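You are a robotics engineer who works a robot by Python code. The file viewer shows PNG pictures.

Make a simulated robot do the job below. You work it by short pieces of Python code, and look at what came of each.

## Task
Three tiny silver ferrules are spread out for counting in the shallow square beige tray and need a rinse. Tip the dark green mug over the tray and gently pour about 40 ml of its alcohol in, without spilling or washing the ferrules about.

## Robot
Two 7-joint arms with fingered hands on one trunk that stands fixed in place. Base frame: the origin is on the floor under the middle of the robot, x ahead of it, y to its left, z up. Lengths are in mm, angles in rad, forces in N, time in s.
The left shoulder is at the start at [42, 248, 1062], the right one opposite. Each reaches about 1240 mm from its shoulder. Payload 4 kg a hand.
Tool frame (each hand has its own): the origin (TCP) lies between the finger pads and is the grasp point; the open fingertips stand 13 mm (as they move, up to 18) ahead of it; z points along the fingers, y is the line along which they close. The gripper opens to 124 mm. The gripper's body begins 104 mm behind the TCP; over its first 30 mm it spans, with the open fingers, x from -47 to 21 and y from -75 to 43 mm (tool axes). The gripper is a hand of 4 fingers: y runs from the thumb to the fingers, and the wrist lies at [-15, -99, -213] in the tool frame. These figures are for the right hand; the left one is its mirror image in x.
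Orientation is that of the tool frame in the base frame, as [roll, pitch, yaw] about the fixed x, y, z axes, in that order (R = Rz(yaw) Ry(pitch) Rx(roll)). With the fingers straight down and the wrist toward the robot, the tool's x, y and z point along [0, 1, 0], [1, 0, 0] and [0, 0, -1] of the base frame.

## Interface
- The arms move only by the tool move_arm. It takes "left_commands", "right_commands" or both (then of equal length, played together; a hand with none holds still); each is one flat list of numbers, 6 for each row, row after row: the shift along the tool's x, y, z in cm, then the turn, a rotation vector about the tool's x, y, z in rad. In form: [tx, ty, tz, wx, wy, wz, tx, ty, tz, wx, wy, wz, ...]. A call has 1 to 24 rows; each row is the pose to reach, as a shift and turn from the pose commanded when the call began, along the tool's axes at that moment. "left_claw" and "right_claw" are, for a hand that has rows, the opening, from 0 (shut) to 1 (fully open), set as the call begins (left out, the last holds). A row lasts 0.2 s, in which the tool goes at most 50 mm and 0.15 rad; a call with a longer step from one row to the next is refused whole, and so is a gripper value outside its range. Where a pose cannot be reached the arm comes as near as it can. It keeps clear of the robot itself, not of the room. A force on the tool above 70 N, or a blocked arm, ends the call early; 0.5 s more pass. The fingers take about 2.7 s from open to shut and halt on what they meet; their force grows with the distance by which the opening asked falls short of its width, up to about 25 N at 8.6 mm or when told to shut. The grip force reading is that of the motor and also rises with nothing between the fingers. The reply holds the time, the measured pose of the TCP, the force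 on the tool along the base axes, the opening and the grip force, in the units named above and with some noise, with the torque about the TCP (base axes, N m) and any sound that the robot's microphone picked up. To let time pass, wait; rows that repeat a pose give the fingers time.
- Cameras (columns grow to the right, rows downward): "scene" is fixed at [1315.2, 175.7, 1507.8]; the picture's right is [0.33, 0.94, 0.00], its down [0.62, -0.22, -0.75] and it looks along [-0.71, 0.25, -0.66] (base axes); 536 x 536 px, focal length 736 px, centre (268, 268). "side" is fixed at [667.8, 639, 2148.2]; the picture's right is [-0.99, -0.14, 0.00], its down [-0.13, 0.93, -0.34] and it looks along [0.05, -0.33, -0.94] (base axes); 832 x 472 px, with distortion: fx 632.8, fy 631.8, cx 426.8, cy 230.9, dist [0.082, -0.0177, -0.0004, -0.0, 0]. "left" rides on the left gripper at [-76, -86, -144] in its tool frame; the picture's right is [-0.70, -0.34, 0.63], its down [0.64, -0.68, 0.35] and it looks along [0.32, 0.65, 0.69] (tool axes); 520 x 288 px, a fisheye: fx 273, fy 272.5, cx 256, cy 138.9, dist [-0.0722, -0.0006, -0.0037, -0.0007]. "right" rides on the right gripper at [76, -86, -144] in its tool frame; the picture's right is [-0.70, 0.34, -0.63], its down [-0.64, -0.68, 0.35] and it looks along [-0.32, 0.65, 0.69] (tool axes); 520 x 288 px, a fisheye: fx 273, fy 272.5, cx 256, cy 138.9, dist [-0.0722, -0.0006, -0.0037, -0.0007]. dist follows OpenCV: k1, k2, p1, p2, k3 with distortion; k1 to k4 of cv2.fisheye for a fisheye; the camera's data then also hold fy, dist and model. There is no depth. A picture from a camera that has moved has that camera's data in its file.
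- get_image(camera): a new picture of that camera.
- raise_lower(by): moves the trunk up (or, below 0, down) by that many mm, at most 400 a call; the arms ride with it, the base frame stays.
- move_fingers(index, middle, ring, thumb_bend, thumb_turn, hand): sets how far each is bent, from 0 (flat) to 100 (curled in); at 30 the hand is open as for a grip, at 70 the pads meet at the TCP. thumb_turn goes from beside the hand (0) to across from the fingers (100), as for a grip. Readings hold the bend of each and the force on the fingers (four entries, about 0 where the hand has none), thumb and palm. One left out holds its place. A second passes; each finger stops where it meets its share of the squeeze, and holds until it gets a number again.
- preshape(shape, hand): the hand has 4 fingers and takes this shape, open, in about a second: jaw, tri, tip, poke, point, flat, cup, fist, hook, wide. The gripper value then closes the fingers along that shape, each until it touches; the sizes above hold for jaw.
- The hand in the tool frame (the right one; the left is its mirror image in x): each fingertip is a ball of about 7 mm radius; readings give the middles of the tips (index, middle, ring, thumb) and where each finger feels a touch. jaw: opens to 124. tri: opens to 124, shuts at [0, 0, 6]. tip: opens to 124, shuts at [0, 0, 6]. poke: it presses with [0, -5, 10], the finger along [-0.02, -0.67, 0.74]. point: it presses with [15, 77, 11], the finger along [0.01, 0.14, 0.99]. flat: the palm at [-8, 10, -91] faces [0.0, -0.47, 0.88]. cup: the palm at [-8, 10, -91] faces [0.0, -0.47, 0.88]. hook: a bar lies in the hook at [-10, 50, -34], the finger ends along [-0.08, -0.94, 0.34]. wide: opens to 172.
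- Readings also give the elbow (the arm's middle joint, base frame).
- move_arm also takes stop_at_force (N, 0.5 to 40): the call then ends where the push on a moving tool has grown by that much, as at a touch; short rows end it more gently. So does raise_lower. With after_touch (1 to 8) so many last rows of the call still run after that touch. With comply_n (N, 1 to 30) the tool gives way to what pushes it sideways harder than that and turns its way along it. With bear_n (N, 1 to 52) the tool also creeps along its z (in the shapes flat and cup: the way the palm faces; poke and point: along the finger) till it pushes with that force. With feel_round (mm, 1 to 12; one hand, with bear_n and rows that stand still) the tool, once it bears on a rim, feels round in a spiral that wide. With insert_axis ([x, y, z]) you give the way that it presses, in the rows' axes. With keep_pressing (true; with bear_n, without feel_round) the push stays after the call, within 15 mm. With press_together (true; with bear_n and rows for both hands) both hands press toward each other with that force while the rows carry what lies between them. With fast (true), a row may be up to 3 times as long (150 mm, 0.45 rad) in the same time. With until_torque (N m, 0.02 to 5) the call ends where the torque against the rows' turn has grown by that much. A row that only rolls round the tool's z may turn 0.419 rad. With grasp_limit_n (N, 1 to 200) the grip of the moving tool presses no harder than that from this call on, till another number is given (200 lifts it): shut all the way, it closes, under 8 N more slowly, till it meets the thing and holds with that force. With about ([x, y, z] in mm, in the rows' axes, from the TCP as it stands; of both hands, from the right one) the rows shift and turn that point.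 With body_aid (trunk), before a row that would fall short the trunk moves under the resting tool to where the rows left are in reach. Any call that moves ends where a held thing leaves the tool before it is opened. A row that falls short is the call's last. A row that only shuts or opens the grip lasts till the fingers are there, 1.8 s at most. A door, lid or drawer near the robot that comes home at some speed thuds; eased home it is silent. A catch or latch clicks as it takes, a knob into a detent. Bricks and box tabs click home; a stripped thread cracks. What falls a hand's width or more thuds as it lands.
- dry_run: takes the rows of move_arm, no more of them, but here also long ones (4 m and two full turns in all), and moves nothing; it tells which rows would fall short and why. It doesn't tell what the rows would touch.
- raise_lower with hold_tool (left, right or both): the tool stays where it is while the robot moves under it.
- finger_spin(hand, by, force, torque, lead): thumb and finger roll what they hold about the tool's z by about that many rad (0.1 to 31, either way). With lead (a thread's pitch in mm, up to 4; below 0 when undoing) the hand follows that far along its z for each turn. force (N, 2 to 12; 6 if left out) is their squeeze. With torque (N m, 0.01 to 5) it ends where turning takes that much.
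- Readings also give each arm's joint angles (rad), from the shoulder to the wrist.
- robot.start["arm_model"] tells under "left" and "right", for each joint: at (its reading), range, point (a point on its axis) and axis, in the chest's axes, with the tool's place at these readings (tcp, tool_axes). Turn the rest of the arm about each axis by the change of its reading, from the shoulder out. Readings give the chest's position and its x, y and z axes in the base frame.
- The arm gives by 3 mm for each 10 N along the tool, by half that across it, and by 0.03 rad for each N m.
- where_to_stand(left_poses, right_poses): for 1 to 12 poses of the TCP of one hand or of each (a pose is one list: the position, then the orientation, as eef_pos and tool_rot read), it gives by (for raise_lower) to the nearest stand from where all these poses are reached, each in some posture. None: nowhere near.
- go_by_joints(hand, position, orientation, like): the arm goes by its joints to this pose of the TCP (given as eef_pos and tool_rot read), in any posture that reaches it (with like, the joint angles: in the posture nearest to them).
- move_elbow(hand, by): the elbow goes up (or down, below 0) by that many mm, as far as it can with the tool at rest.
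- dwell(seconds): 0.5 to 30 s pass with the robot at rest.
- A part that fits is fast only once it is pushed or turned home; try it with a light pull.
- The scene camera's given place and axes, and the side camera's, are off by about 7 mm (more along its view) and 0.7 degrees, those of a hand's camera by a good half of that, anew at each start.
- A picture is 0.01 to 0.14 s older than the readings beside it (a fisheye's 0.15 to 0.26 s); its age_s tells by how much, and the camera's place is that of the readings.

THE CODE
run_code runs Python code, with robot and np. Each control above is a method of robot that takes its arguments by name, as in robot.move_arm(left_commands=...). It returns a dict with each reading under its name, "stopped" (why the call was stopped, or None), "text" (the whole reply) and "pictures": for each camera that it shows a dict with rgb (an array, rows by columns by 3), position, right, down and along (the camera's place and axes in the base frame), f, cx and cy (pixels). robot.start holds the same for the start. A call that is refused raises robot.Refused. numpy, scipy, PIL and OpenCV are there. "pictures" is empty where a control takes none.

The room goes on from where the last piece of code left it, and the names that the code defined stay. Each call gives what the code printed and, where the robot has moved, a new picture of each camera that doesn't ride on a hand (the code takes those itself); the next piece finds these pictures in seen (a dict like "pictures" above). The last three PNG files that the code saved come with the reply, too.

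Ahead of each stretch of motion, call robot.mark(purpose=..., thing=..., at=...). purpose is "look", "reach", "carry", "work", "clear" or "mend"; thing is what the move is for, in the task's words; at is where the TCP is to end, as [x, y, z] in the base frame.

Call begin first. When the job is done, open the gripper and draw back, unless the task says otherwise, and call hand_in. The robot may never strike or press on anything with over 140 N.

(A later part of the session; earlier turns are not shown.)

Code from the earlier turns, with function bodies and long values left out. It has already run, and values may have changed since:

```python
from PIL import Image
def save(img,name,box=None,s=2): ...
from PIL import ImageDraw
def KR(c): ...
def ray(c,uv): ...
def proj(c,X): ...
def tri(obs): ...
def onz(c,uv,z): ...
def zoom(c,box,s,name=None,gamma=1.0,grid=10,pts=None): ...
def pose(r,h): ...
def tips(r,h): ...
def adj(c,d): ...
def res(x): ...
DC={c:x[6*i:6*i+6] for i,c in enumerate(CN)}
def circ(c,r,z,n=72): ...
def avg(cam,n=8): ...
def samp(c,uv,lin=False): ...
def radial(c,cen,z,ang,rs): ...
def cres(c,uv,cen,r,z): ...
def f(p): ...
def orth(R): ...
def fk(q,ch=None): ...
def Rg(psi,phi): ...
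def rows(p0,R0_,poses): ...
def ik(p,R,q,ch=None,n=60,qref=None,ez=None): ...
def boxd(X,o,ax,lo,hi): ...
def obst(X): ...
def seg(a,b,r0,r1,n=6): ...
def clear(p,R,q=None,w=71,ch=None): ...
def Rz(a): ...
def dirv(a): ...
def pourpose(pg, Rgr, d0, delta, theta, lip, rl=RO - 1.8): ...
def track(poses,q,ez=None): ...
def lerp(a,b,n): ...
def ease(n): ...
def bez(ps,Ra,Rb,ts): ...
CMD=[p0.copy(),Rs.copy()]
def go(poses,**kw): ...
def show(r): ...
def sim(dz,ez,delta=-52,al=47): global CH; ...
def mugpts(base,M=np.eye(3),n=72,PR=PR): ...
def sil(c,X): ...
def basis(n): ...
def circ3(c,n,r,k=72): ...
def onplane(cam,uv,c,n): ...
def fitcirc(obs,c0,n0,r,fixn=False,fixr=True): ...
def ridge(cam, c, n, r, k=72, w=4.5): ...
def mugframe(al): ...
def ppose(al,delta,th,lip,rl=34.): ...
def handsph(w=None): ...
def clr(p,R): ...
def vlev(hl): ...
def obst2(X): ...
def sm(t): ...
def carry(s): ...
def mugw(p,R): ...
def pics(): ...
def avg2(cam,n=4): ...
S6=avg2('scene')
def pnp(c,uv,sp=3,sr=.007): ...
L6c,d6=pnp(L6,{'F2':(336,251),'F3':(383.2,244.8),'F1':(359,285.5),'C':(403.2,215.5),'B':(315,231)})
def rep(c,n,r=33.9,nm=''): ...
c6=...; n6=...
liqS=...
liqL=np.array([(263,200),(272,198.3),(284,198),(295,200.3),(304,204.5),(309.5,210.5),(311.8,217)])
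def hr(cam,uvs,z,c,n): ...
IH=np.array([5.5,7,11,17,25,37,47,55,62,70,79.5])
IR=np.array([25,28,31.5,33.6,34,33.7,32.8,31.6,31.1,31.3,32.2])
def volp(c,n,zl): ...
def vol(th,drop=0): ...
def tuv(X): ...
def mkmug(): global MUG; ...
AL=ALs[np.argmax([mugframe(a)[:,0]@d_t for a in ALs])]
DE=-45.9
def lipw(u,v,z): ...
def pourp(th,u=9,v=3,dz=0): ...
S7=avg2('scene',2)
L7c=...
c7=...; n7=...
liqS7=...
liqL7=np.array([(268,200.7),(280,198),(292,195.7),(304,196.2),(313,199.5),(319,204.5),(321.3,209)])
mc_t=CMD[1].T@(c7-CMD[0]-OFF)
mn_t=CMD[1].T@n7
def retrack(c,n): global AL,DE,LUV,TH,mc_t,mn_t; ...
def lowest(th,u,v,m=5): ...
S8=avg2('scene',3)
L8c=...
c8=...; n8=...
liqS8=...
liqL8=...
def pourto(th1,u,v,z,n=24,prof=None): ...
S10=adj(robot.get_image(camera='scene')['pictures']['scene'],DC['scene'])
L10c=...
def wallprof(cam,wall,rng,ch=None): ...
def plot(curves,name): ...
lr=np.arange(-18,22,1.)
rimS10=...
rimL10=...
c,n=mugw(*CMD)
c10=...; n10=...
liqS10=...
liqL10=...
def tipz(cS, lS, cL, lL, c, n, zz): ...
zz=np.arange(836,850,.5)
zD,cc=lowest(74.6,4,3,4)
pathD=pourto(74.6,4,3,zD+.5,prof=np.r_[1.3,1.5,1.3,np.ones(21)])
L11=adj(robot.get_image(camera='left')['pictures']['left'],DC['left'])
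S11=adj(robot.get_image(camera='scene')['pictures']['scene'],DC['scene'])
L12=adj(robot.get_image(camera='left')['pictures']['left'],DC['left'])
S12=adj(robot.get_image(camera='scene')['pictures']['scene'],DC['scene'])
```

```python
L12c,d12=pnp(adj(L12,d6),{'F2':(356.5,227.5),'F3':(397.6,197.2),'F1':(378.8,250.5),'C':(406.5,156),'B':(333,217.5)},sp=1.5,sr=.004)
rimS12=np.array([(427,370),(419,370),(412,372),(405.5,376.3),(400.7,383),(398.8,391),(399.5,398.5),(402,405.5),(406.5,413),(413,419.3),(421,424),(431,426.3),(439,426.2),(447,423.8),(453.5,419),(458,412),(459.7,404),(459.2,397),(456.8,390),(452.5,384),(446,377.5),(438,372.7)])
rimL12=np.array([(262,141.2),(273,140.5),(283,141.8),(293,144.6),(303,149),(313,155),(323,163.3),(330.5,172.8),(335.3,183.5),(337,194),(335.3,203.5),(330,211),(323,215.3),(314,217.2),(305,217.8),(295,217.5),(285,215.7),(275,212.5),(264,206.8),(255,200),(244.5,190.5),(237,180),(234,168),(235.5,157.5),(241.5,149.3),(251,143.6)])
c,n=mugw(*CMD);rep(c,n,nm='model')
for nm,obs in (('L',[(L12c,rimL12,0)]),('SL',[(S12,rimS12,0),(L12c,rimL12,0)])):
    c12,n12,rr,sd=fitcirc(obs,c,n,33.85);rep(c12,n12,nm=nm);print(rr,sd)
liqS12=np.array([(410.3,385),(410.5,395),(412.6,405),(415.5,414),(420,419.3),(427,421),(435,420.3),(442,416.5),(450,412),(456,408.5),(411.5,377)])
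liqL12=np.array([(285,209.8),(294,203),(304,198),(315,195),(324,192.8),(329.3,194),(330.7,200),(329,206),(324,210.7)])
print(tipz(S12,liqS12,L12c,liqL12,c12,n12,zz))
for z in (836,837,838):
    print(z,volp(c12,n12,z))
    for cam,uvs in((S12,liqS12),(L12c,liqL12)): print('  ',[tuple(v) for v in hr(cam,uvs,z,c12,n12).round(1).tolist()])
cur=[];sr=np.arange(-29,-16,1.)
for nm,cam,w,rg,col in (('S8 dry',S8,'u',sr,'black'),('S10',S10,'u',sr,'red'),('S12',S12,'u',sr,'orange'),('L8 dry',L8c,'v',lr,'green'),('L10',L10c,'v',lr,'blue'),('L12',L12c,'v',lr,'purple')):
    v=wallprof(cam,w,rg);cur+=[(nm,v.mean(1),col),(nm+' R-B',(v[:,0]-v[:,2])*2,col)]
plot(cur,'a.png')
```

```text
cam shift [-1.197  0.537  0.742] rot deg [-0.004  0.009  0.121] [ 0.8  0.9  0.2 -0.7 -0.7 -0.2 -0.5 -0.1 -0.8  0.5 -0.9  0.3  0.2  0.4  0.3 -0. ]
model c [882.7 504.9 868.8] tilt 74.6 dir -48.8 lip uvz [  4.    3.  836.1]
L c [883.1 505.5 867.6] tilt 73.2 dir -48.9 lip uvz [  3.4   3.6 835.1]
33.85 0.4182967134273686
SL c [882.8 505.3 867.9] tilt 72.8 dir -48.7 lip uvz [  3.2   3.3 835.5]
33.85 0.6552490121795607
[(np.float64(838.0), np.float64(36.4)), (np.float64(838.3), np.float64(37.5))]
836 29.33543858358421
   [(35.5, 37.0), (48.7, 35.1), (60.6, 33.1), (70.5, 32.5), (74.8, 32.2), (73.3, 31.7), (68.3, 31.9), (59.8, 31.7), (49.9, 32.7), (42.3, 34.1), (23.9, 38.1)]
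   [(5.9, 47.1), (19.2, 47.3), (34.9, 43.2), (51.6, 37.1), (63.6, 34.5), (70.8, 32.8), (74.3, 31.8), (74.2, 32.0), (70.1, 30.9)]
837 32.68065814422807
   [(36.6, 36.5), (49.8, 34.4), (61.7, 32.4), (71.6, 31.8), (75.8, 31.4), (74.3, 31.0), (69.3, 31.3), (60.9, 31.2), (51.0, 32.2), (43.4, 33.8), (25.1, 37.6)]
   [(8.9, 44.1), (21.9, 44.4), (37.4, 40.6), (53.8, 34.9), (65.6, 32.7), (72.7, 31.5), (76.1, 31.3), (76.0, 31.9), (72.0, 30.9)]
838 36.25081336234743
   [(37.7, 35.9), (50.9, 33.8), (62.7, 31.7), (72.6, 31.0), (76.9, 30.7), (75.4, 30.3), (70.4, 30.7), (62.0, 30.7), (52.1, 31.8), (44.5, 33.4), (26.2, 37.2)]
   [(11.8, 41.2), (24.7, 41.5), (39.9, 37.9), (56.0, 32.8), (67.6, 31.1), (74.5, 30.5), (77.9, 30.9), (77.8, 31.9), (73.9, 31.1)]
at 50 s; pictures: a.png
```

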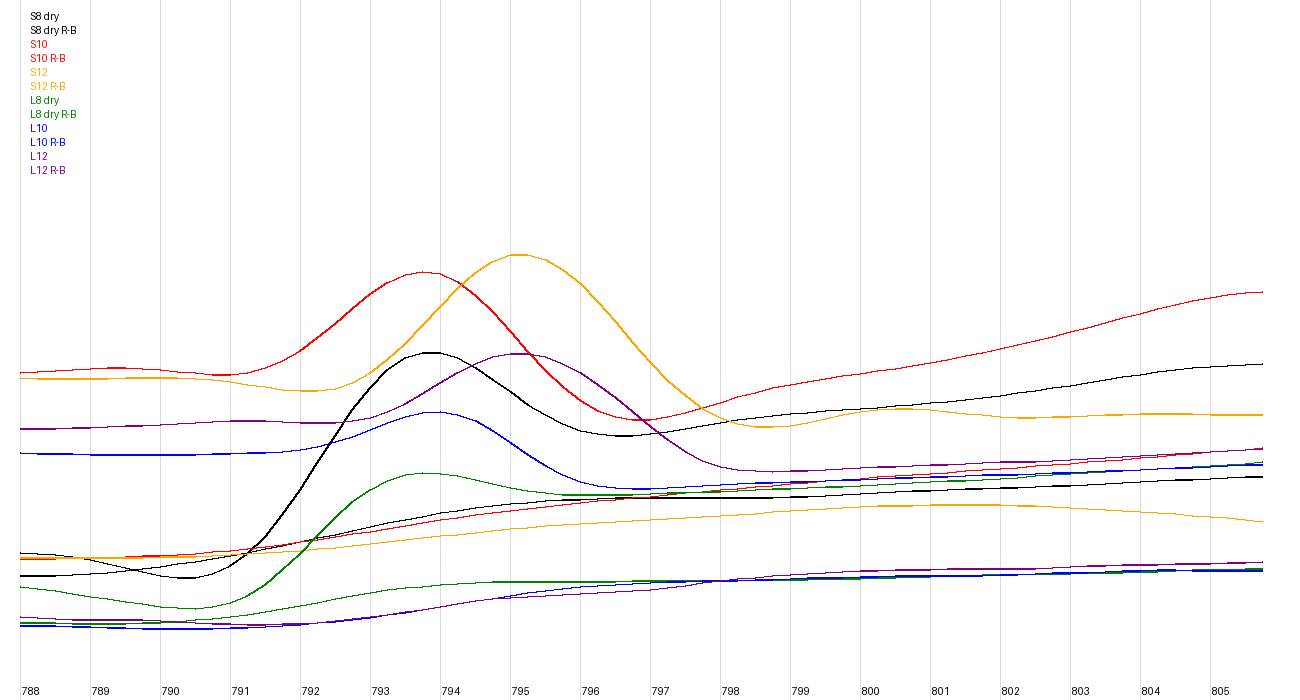

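```python
retrack(c12,n12);print(mc_t,mn_t,clr(*CMD))
print([(th,round(vol(th,1.2),1)) for th in (64.2,68.1,72.9,77,78,79,80)])
thE=TH+7.3
zE,cc=lowest(thE,3,3,4);print(zE,cc)
pathE=pourto(thE,3,3,zE+.5,prof=np.r_[1.2,1.4,1.2,np.ones(21)])
print([min(clr(*p).values()) for p in pathE[::4]])
robot.mark(purpose='work',thing='dark green mug',at=[float(v) for v in pathE[-1][0].round()])
r=go(pathE)
L13=adj(robot.get_image(camera='left')['pictures']['left'],DC['left']);S13=adj(robot.get_image(camera='scene')['pictures']['scene'],DC['scene'])
zoom(S13,(360,345,490,500),8,'a.png',gamma=.6)
zoom(L13,(195,125,450,288),6,'b.png',gamma=.5,pts=rimL12)
```

```text
AL 44.93999999999957 DE -48.67595349976579 TH 72.76476403373329 [  3.147   3.335 835.423] chk [ 0.  0. -0.] 0.01
[-19.213   7.252  -9.114] [-0.871  0.1   -0.481] {'hlamp': 33, 'hbench': 39, 'hplat': 26, 'htray': 4, 'hwhite': 38, 'mbench': 40, 'mplat': 27, 'mtray': 9, 'mwhite': 40}
[(64.2, np.float64(64.3)), (68.1, np.float64(50.9)), (72.9, np.float64(36.1)), (77, np.float64(25.0)), (78, np.float64(22.5)), (79, np.float64(20.1)), (80, np.float64(17.8))]
832.0 {'hlamp': 39, 'hbench': 39, 'hplat': 26, 'htray': 4, 'hwhite': 37, 'mbench': 44, 'mplat': 31, 'mtray': 12, 'mwhite': 43}
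[4, 4, 4, 4, 4, 4]
t 55.0 stopped None pos [868.4 513.5 859.6] err [ 0.2 -1.7  2.2] [-0.13 -0.3   0.25]
  left_tool_rot [2.323, -0.246, 2.588]
  left_ft_force [-0.3, -0.1, -2.0]
  left_torque [-0.1, -0.04, 0.06]
  left_width 80.4
  left_gripper_force 24.8
  left_shape jaw
  left_bend [46.0, 46.0, 49.0, 43.0, 99.0]
  left_finger forces [13.8, 6.8, 1.5, 0.1, 22.9, 0.0]
  left_fingertips [[-7.0, 43.9, 5.5], [9.1, 43.9, 6.2], [26.1, 40.1, 1.3], [0.2, -47.9, 5.3]]
  left_touch [[-8.2, 40.5, 5.0], [9.0, 39.7, 4.9], [24.0, 35.3, 2.3], [-3.1, -27.7, -15.0]]
  left_joint angles [0.496, 0.298, -0.248, 1.377, -1.0, -1.255, 1.054]
  left_elbow [277.8, 393.6, 870.0]
  trunk travel left (down, up) [-445.0, 33.0]
  chest position [-22.7, 2.0, 1288.9]
  chest axes [[1.0, 0.0, -0.0089], [0.0, 1.0, -0.001], [0.0089, 0.001, 1.0]]
at 56 s; pictures: scene, side, a.png, b.png
```

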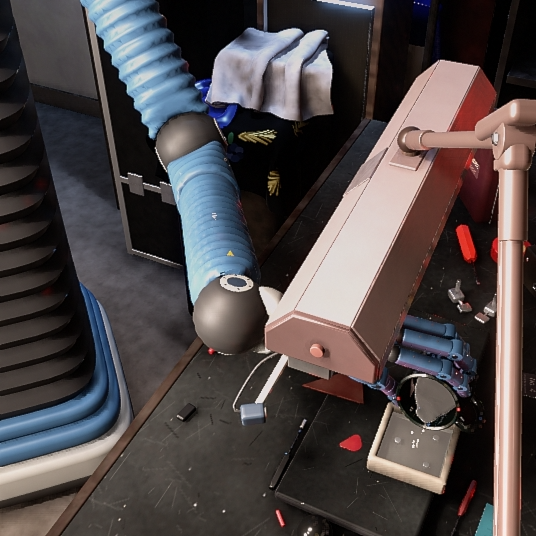

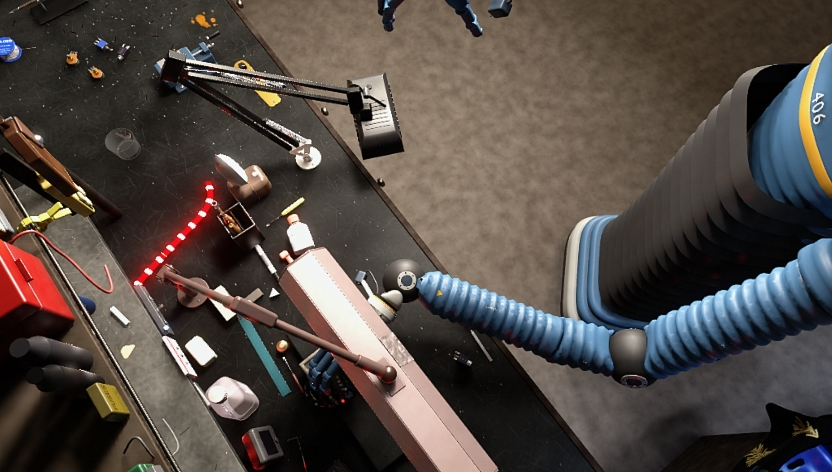

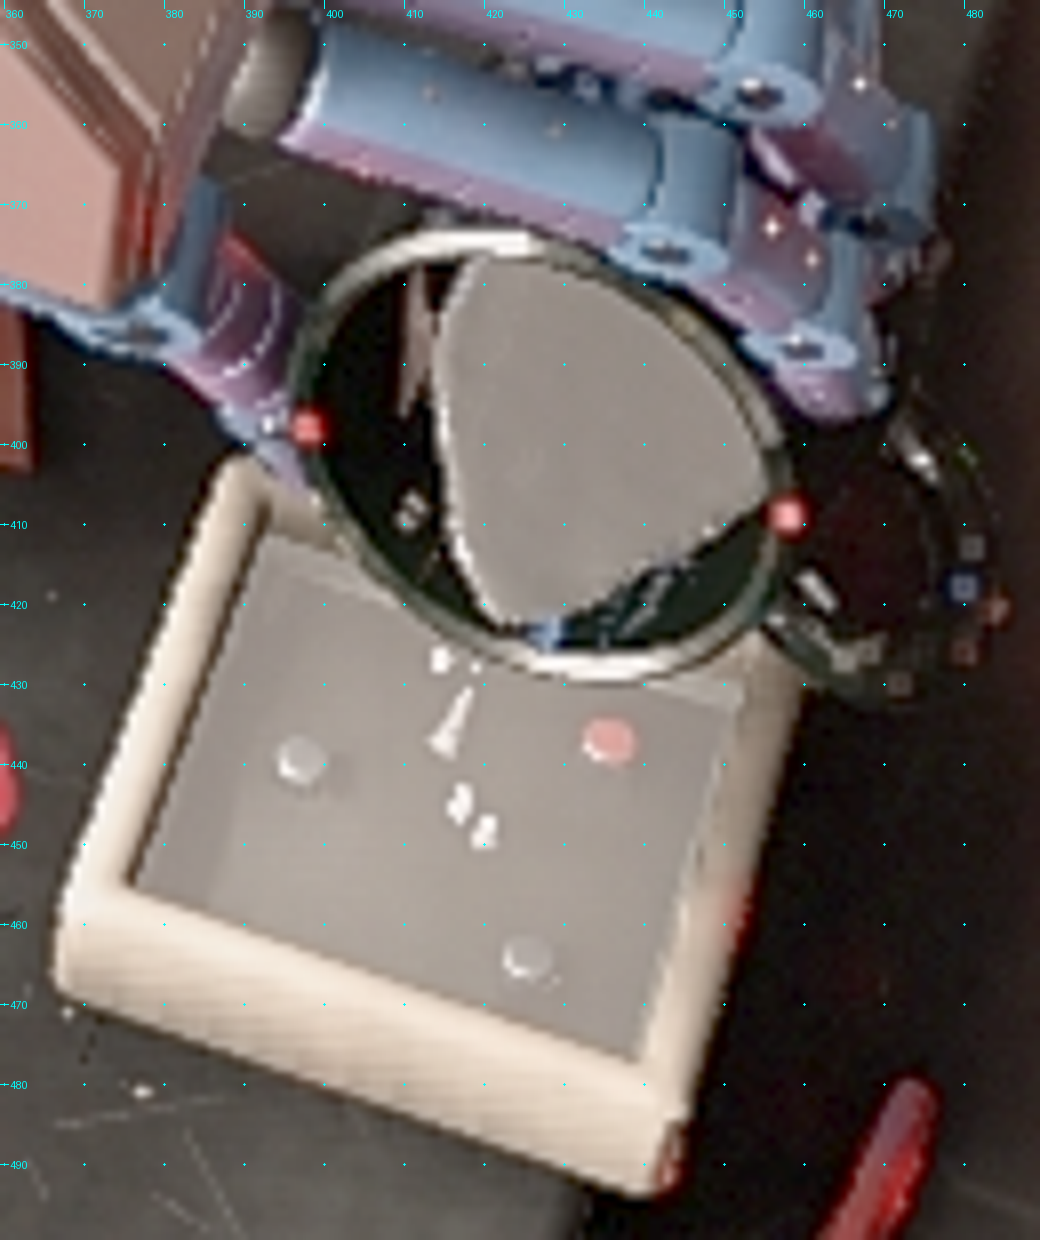

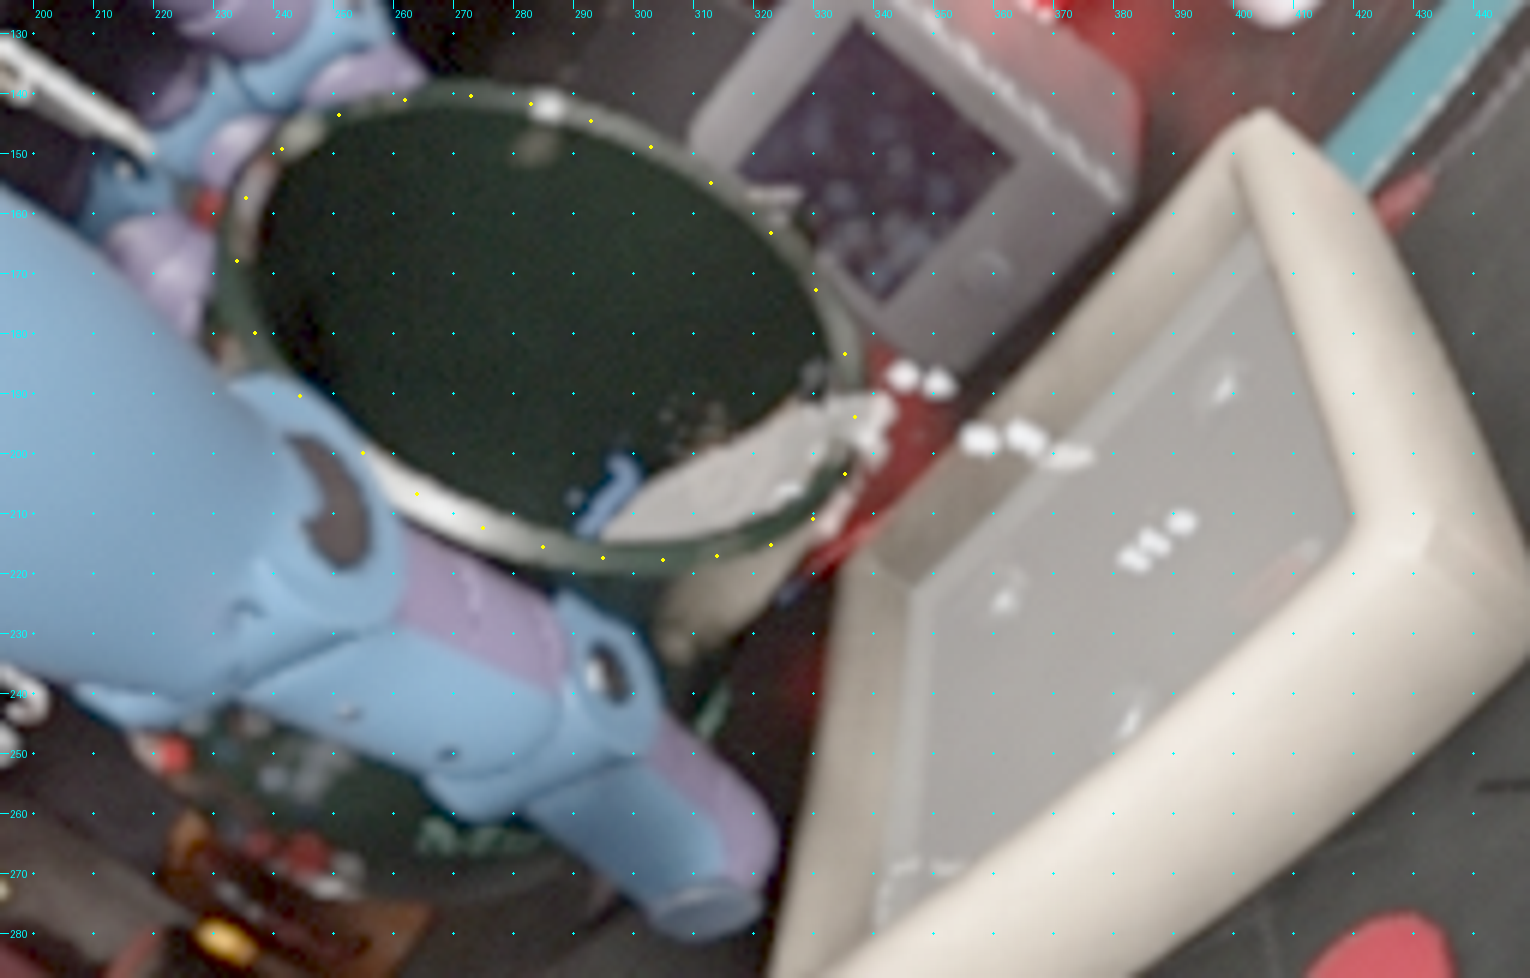

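```python
L14=adj(robot.get_image(camera='left')['pictures']['left'],DC['left']);S14=adj(robot.get_image(camera='scene')['pictures']['scene'],DC['scene'])
print(tuv(tips(r,'left')),clr(*CMD))
zoom(S14,(360,360,490,500),10,'a.png',gamma=.55,grid=5)
zoom(L14,(225,130,350,232),12,'b.png',gamma=.45,grid=5)
zoom(L14,(295,135,455,288),9,'c.png',gamma=.8,grid=5)
```

```text
[[ 22.   36.8 885.3]
 [ 37.5  34.5 888.8]
 [ 52.5  25.5 893.5]
 [ 33.6 -29.2 822.2]] {'hlamp': 38, 'hbench': 39, 'hplat': 27, 'htray': 4, 'hwhite': 37, 'mbench': 44, 'mplat': 32, 'mtray': 12, 'mwhite': 43}
at 59 s; pictures: a.png, b.png, c.png
```

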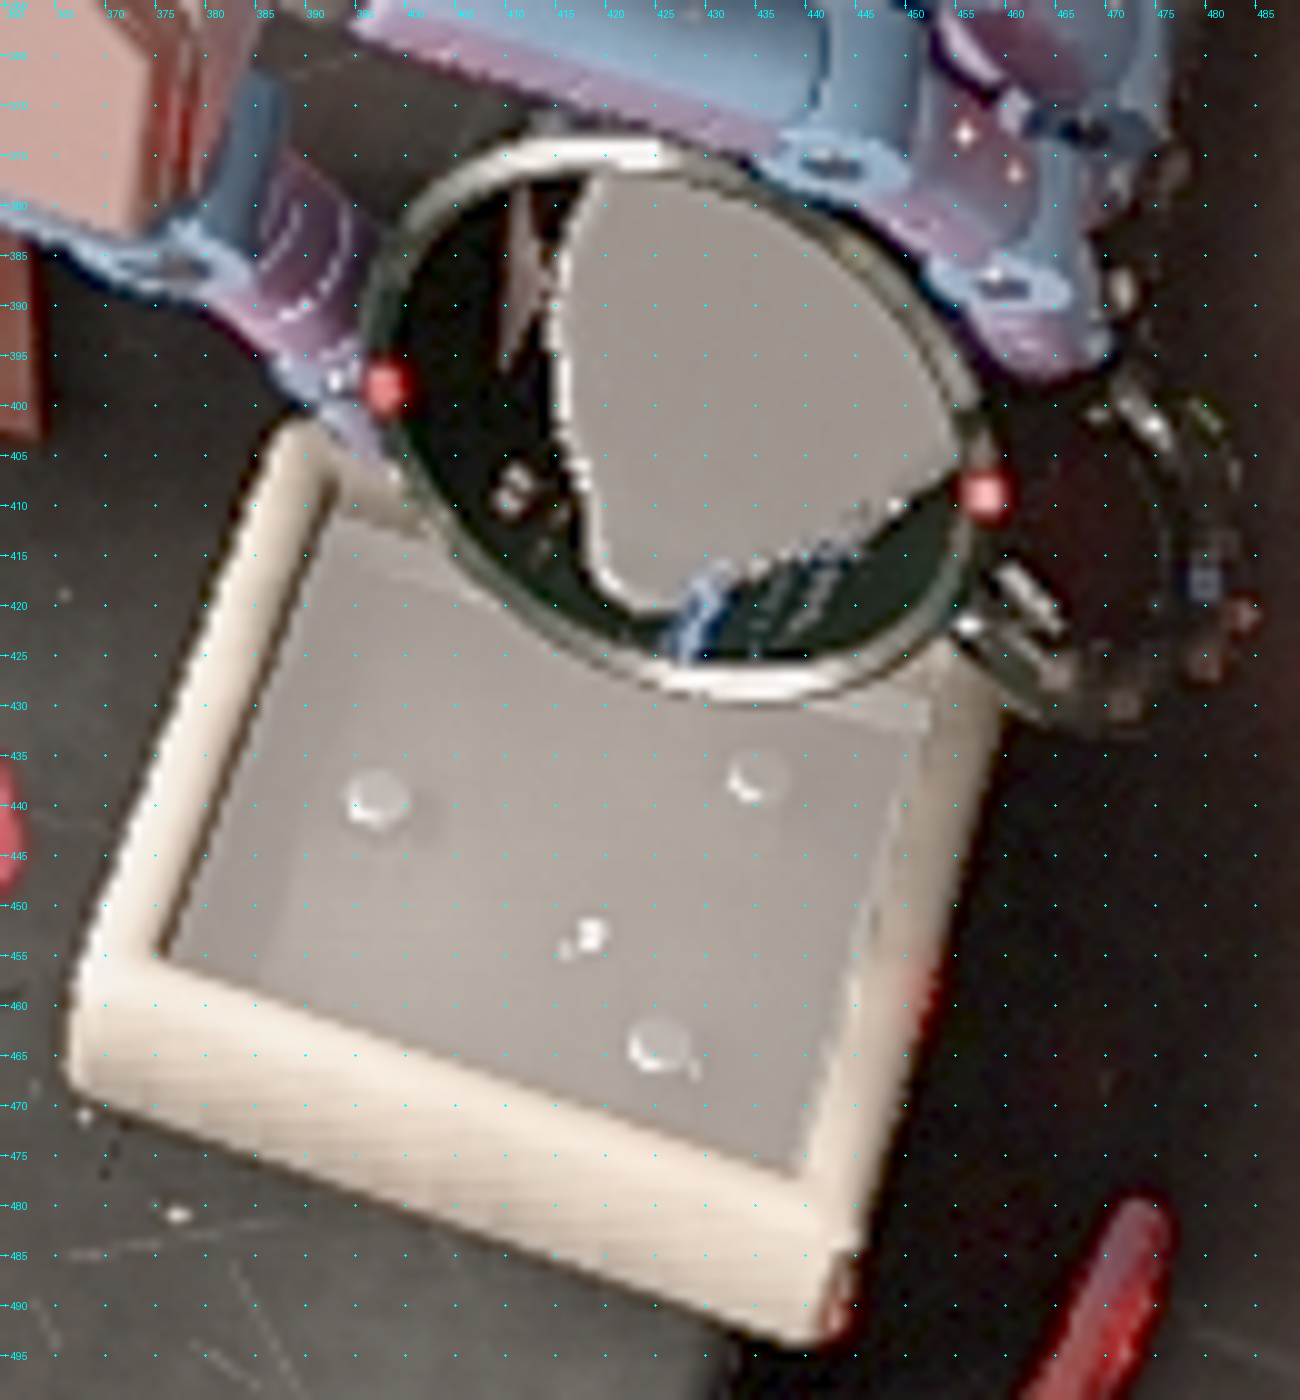

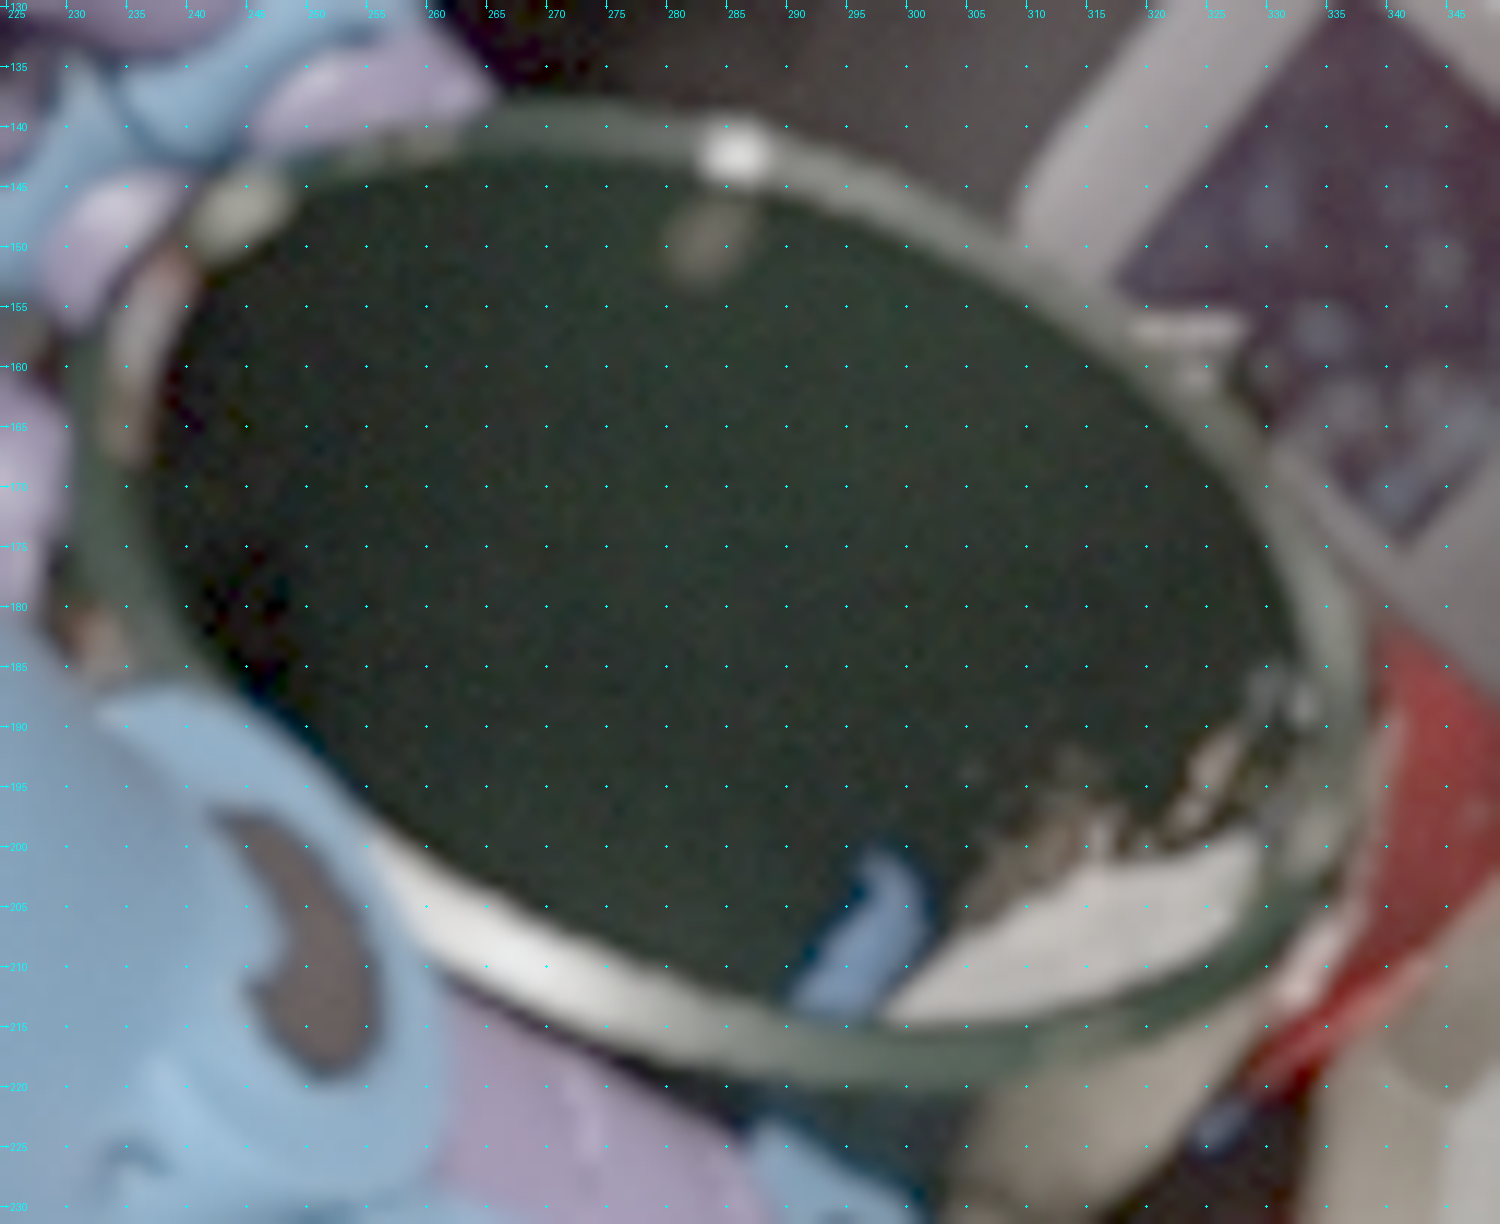

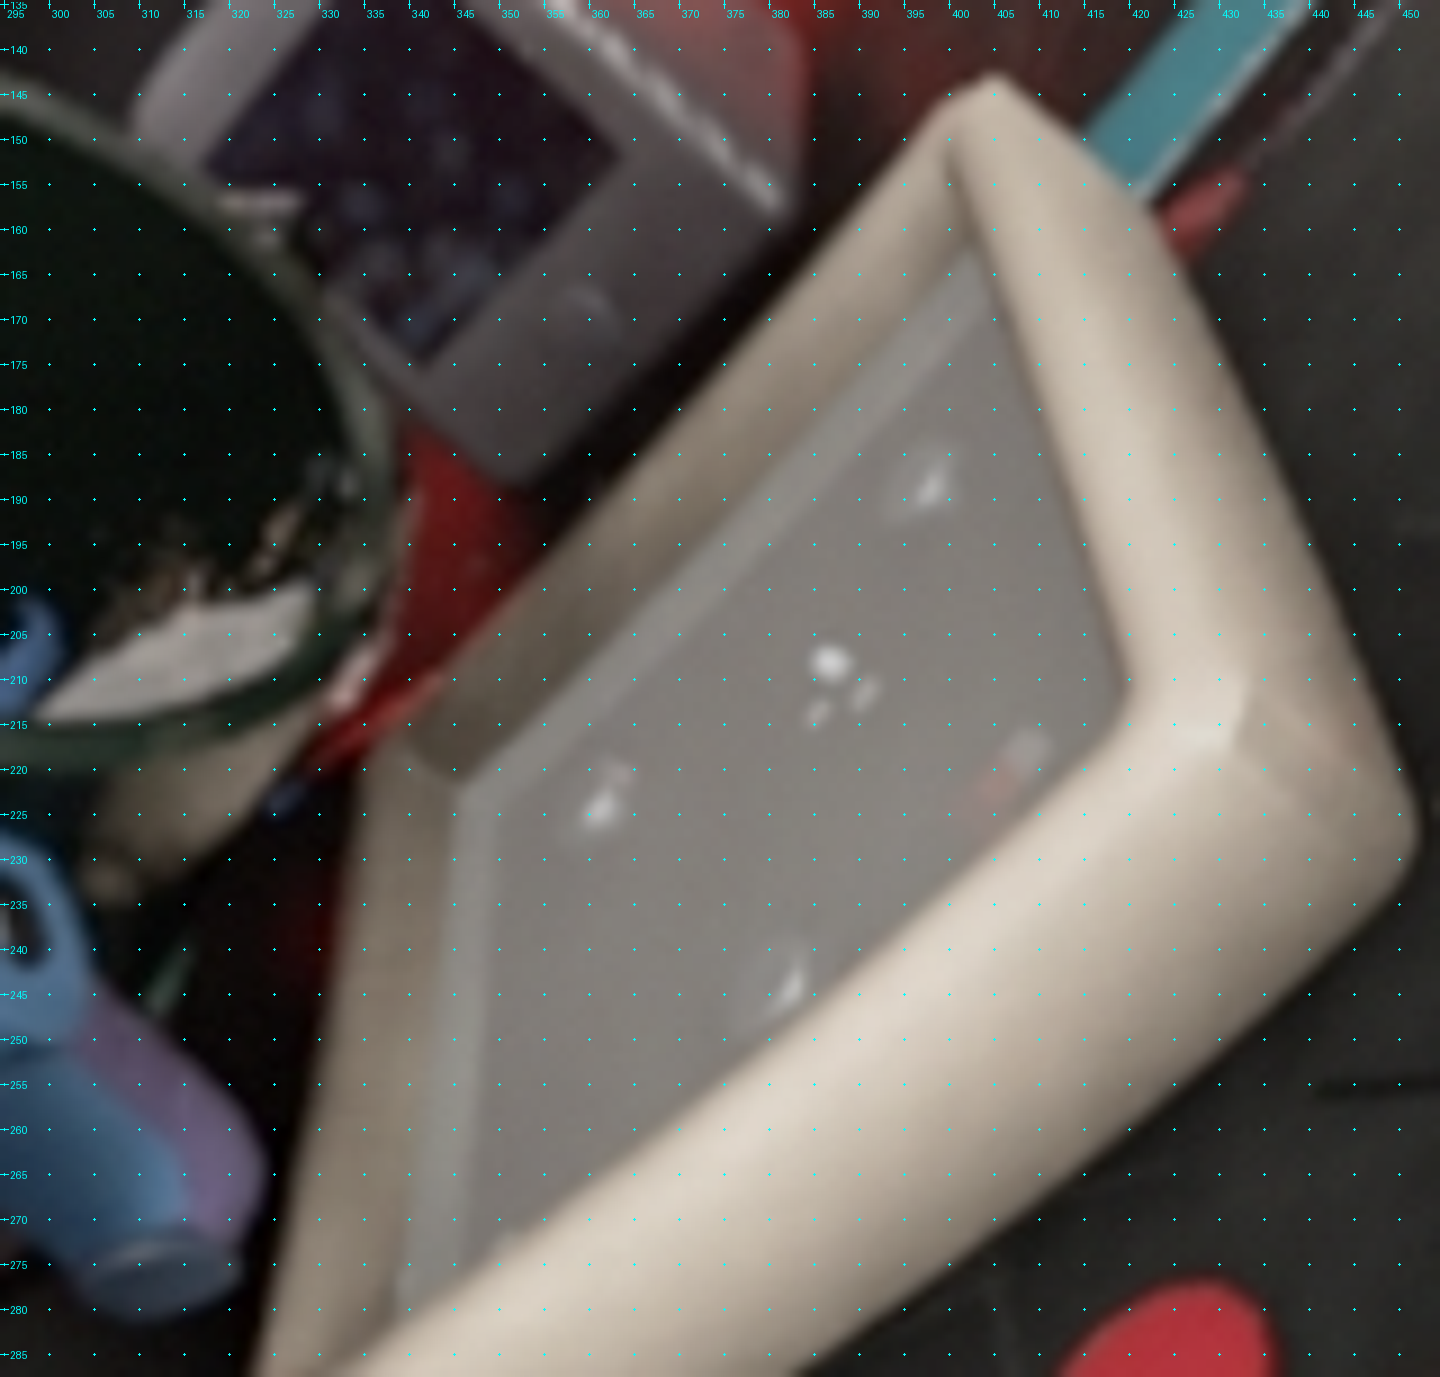

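```python
L14c,d14=pnp(adj(adj(L14,d6),d12*0),{'C':(403.8,146.5),'B':(339,214.5),'D':(426.5,214)},sp=1.5,sr=.004)
zs=np.arange(788,820,.25)
def plot(curves,name):
    im=Image.new('RGB',(1500,700),'white');d=ImageDraw.Draw(im)
    for z in range(788,820): X=(z-788)*45+20;d.line([X,0,X,700],fill=(220,220,220));d.text((X+2,685),str(z),fill='black')
    for i,(nm,v,col) in enumerate(curves):
        d.line([((z-788)*45+20,680-y*2.9) for z,y in zip(zs,v)],fill=col,width=2);d.text((30,10+14*i),nm,fill=col)
    im.save(name)
cur=[];lr=np.arange(-14,14,1.)
for nm,cam,col in (('L8 dry',L8c,'green'),('L10',L10c,'blue'),('L12',L12c,'purple'),('L14',L14c,'red')):
    v=wallprof(cam,'v',lr);cur+=[(nm,v.mean(1),col),(nm+' R-B',(v[:,0]-v[:,2])*2,col)]
plot(cur,'a.png')
cur=[];sr=np.arange(-31,-24,.5)
for nm,cam,col in (('S8 dry',S8,'green'),('S10',S10,'blue'),('S12',S12,'purple'),('S14',S14,'red')):
    v=wallprof(cam,'u',sr);cur+=[(nm,v.mean(1),col),(nm+' R-B',(v[:,0]-v[:,2])*2,col)]
plot(cur,'b.png')
rimS14=np.array([(425,375),(417,374.5),(410,376),(403.5,380),(399,386),(397.3,393),(398,400),(401,407.5),(405.5,414.3),(412,420.5),(420,425.3),(429,427.7),(437,428),(445,426),(451.5,421.8),(456,415),(457.6,407),(456.5,400),(454,393.5),(449.5,387.5),(443,381.5),(435,377.5)])
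rimL14=np.array([(262,140.8),(273,140.2),(283,141.6),(293,144.3),(303,148.7),(313,154.8),(323,163),(330.3,172.5),(334.8,183.5),(336.2,194),(334.3,203.5),(329,211),(322,215),(314,217),(305,217.8),(295,217.5),(285,215.7),(275,212.4),(264,206.6),(255,200),(244,190.5),(236.5,180),(233.6,168),(235.3,157.5),(241.5,149.3),(251,143.5)])
c,n=mugw(*CMD);rep(c,n,nm='model')
for nm,obs in (('L',[(L14c,rimL14,0)]),('SL',[(S14,rimS14,0),(L14c,rimL14,0)])):
    c14,n14,rr,sd=fitcirc(obs,c,n,33.85);rep(c14,n14,nm=nm);print(rr,sd)
liqS14=np.array([(414.7,388),(415,398),(417,407),(418.7,416),(421,419.7),(425,420.7),(433,417.7),(441,414.7),(448,410.7),(454,406.5),(416.5,381)])
liqL14=np.array([(299,212.8),(305,208.2),(313,203.3),(322,201),(328.5,199.3),(329,204),(325,208.7)])
print(tipz(S14,liqS14,L14c,liqL14,c14,n14,np.arange(828,845,.5)))
```

```text
cam shift [-1.189  1.219  1.879] rot deg [0.083 0.007 0.294] [-0.2  0.4 -1.   2.2 -0.2 -1.5 -1.5  0.1  0.7  0.9  1.  -0.2]
model c [885.5 501.8 866. ] tilt 80.1 dir -48.7 lip uvz [  3.    3.  832.6]
L c [885.6 503.4 867. ] tilt 80.2 dir -49.2 lip uvz [  4.1   4.2 833.6]
33.85 0.4577086578400218
SL c [885.3 502.  867.4] tilt 79.4 dir -48.6 lip uvz [  2.9   2.9 834. ]
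33.85 0.6632043611416992
[(np.float64(835.8), np.float64(16.8)), (np.float64(835.9), np.float64(17.0))]
at 59 s; pictures: a.png, b.png
```

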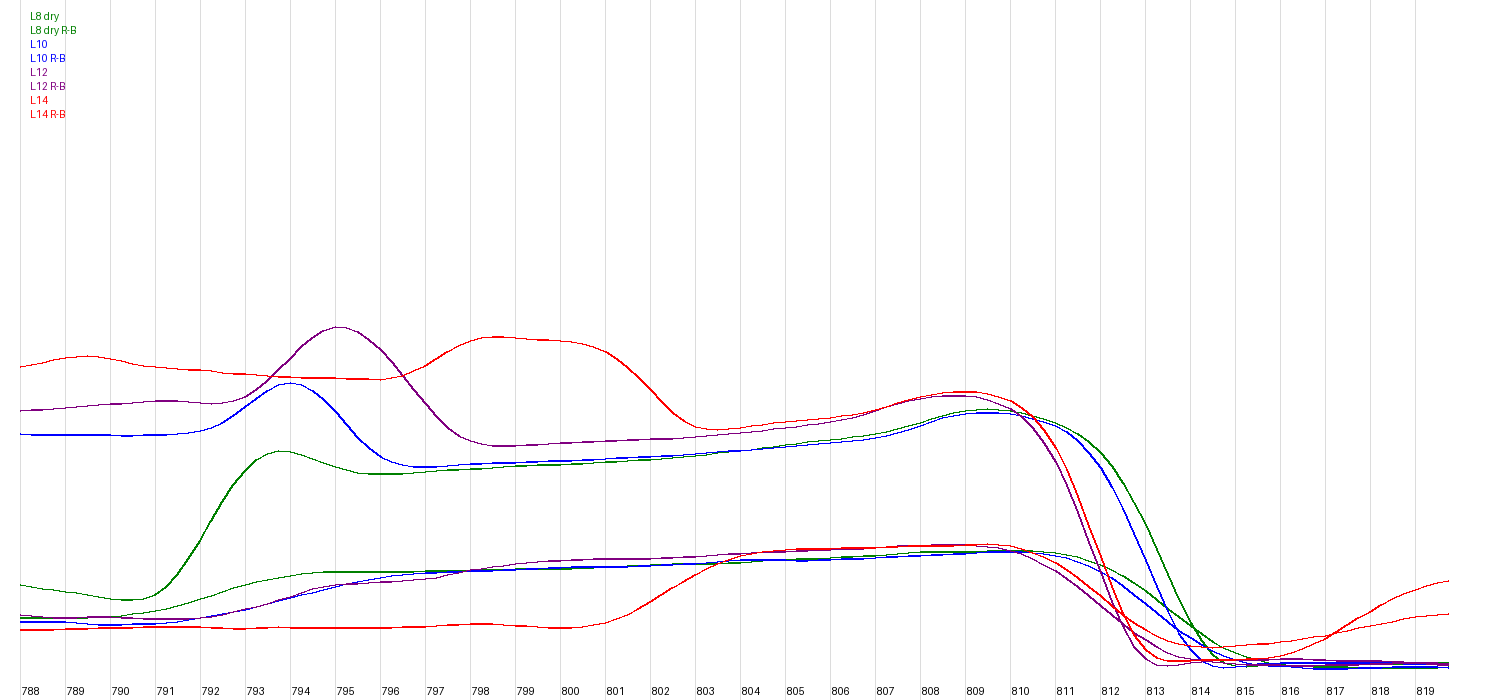

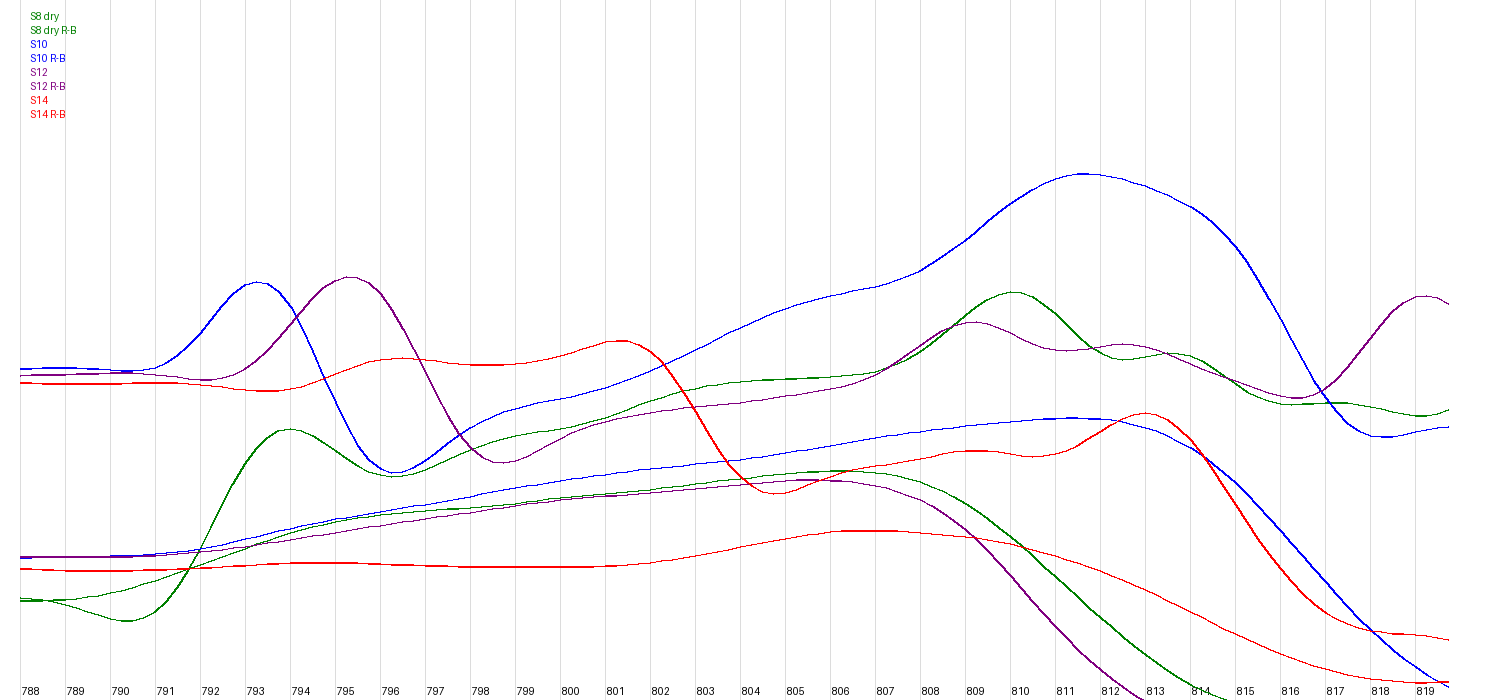

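```python
retrack(c14,n14)
zF,cc=lowest(45,9,3,8);print(zF,cc)
pathF=[]
for s in ease(14):
    th=TH+(45-TH)*s;w=s**1.25
    pathF.append(ppose(AL,DE,th,lipw(LUV[0]+(9-LUV[0])*s*s,3,LUV[2]+(zF-LUV[2])*s)))
print([min(clr(*p).values()) for p in pathF])
robot.mark(purpose='work',thing='dark green mug',at=[float(v) for v in pathF[-1][0].round()])
r=go(pathF)
L15=adj(robot.get_image(camera='left')['pictures']['left'],DC['left']);S15=adj(robot.get_image(camera='scene')['pictures']['scene'],DC['scene'])
zoom(S15,(350,330,490,500),8,'a.png',gamma=.6)
zoom(L15,(195,125,450,288),6,'b.png',gamma=.5,pts=rimL14)
```

```text
AL 44.93999999999957 DE -48.592608667188955 TH 79.36338998946633 [  2.876   2.912 833.939] chk [-0. -0.  0.] 0.0
860.0 {'hlamp': 18, 'hplat': 39, 'htray': 17, 'mbench': 33, 'mplat': 20, 'mtray': 8, 'mwhite': 35}
[5, 5, 6, 7, 8, 9, 10, 10, 10, 9, 9, 8, 8, 8]
t 62.7 stopped None pos [858.1 526.4 865.2] err [ 0.9 -0.3  1.5] [ 0.24  0.18 -0.02]
  left_tool_rot [2.493, 0.319, 2.589]
  left_ft_force [-0.8, -0.4, -2.9]
  left_torque [-0.06, 0.0, -0.01]
  left_width 80.5
  left_gripper_force 25.2
  left_shape jaw
  left_bend [46.0, 46.0, 49.0, 43.0, 99.0]
  left_finger forces [13.8, 6.9, 2.1, 0.1, 22.7, 0.0]
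  left_fingertips [[-7.0, 43.9, 5.5], [9.1, 43.9, 6.2], [26.1, 40.1, 1.3], [0.2, -47.9, 5.3]]
  left_touch [[-8.6, 40.3, 4.9], [8.9, 38.9, 4.8], [23.4, 34.8, 2.0], [-3.1, -27.9, -15.4]]
  left_joint angles [0.4, 0.265, -0.051, 1.536, -0.798, -1.129, 1.365]
  left_elbow [237.8, 385.0, 841.4]
  trunk travel left (down, up) [-445.0, 33.0]
  chest position [-23.0, 2.1, 1289.0]
  chest axes [[1.0, 0.0, -0.0086], [0.0, 1.0, -0.001], [0.0086, 0.001, 1.0]]
at 63 s; pictures: scene, side, a.png, b.png
```

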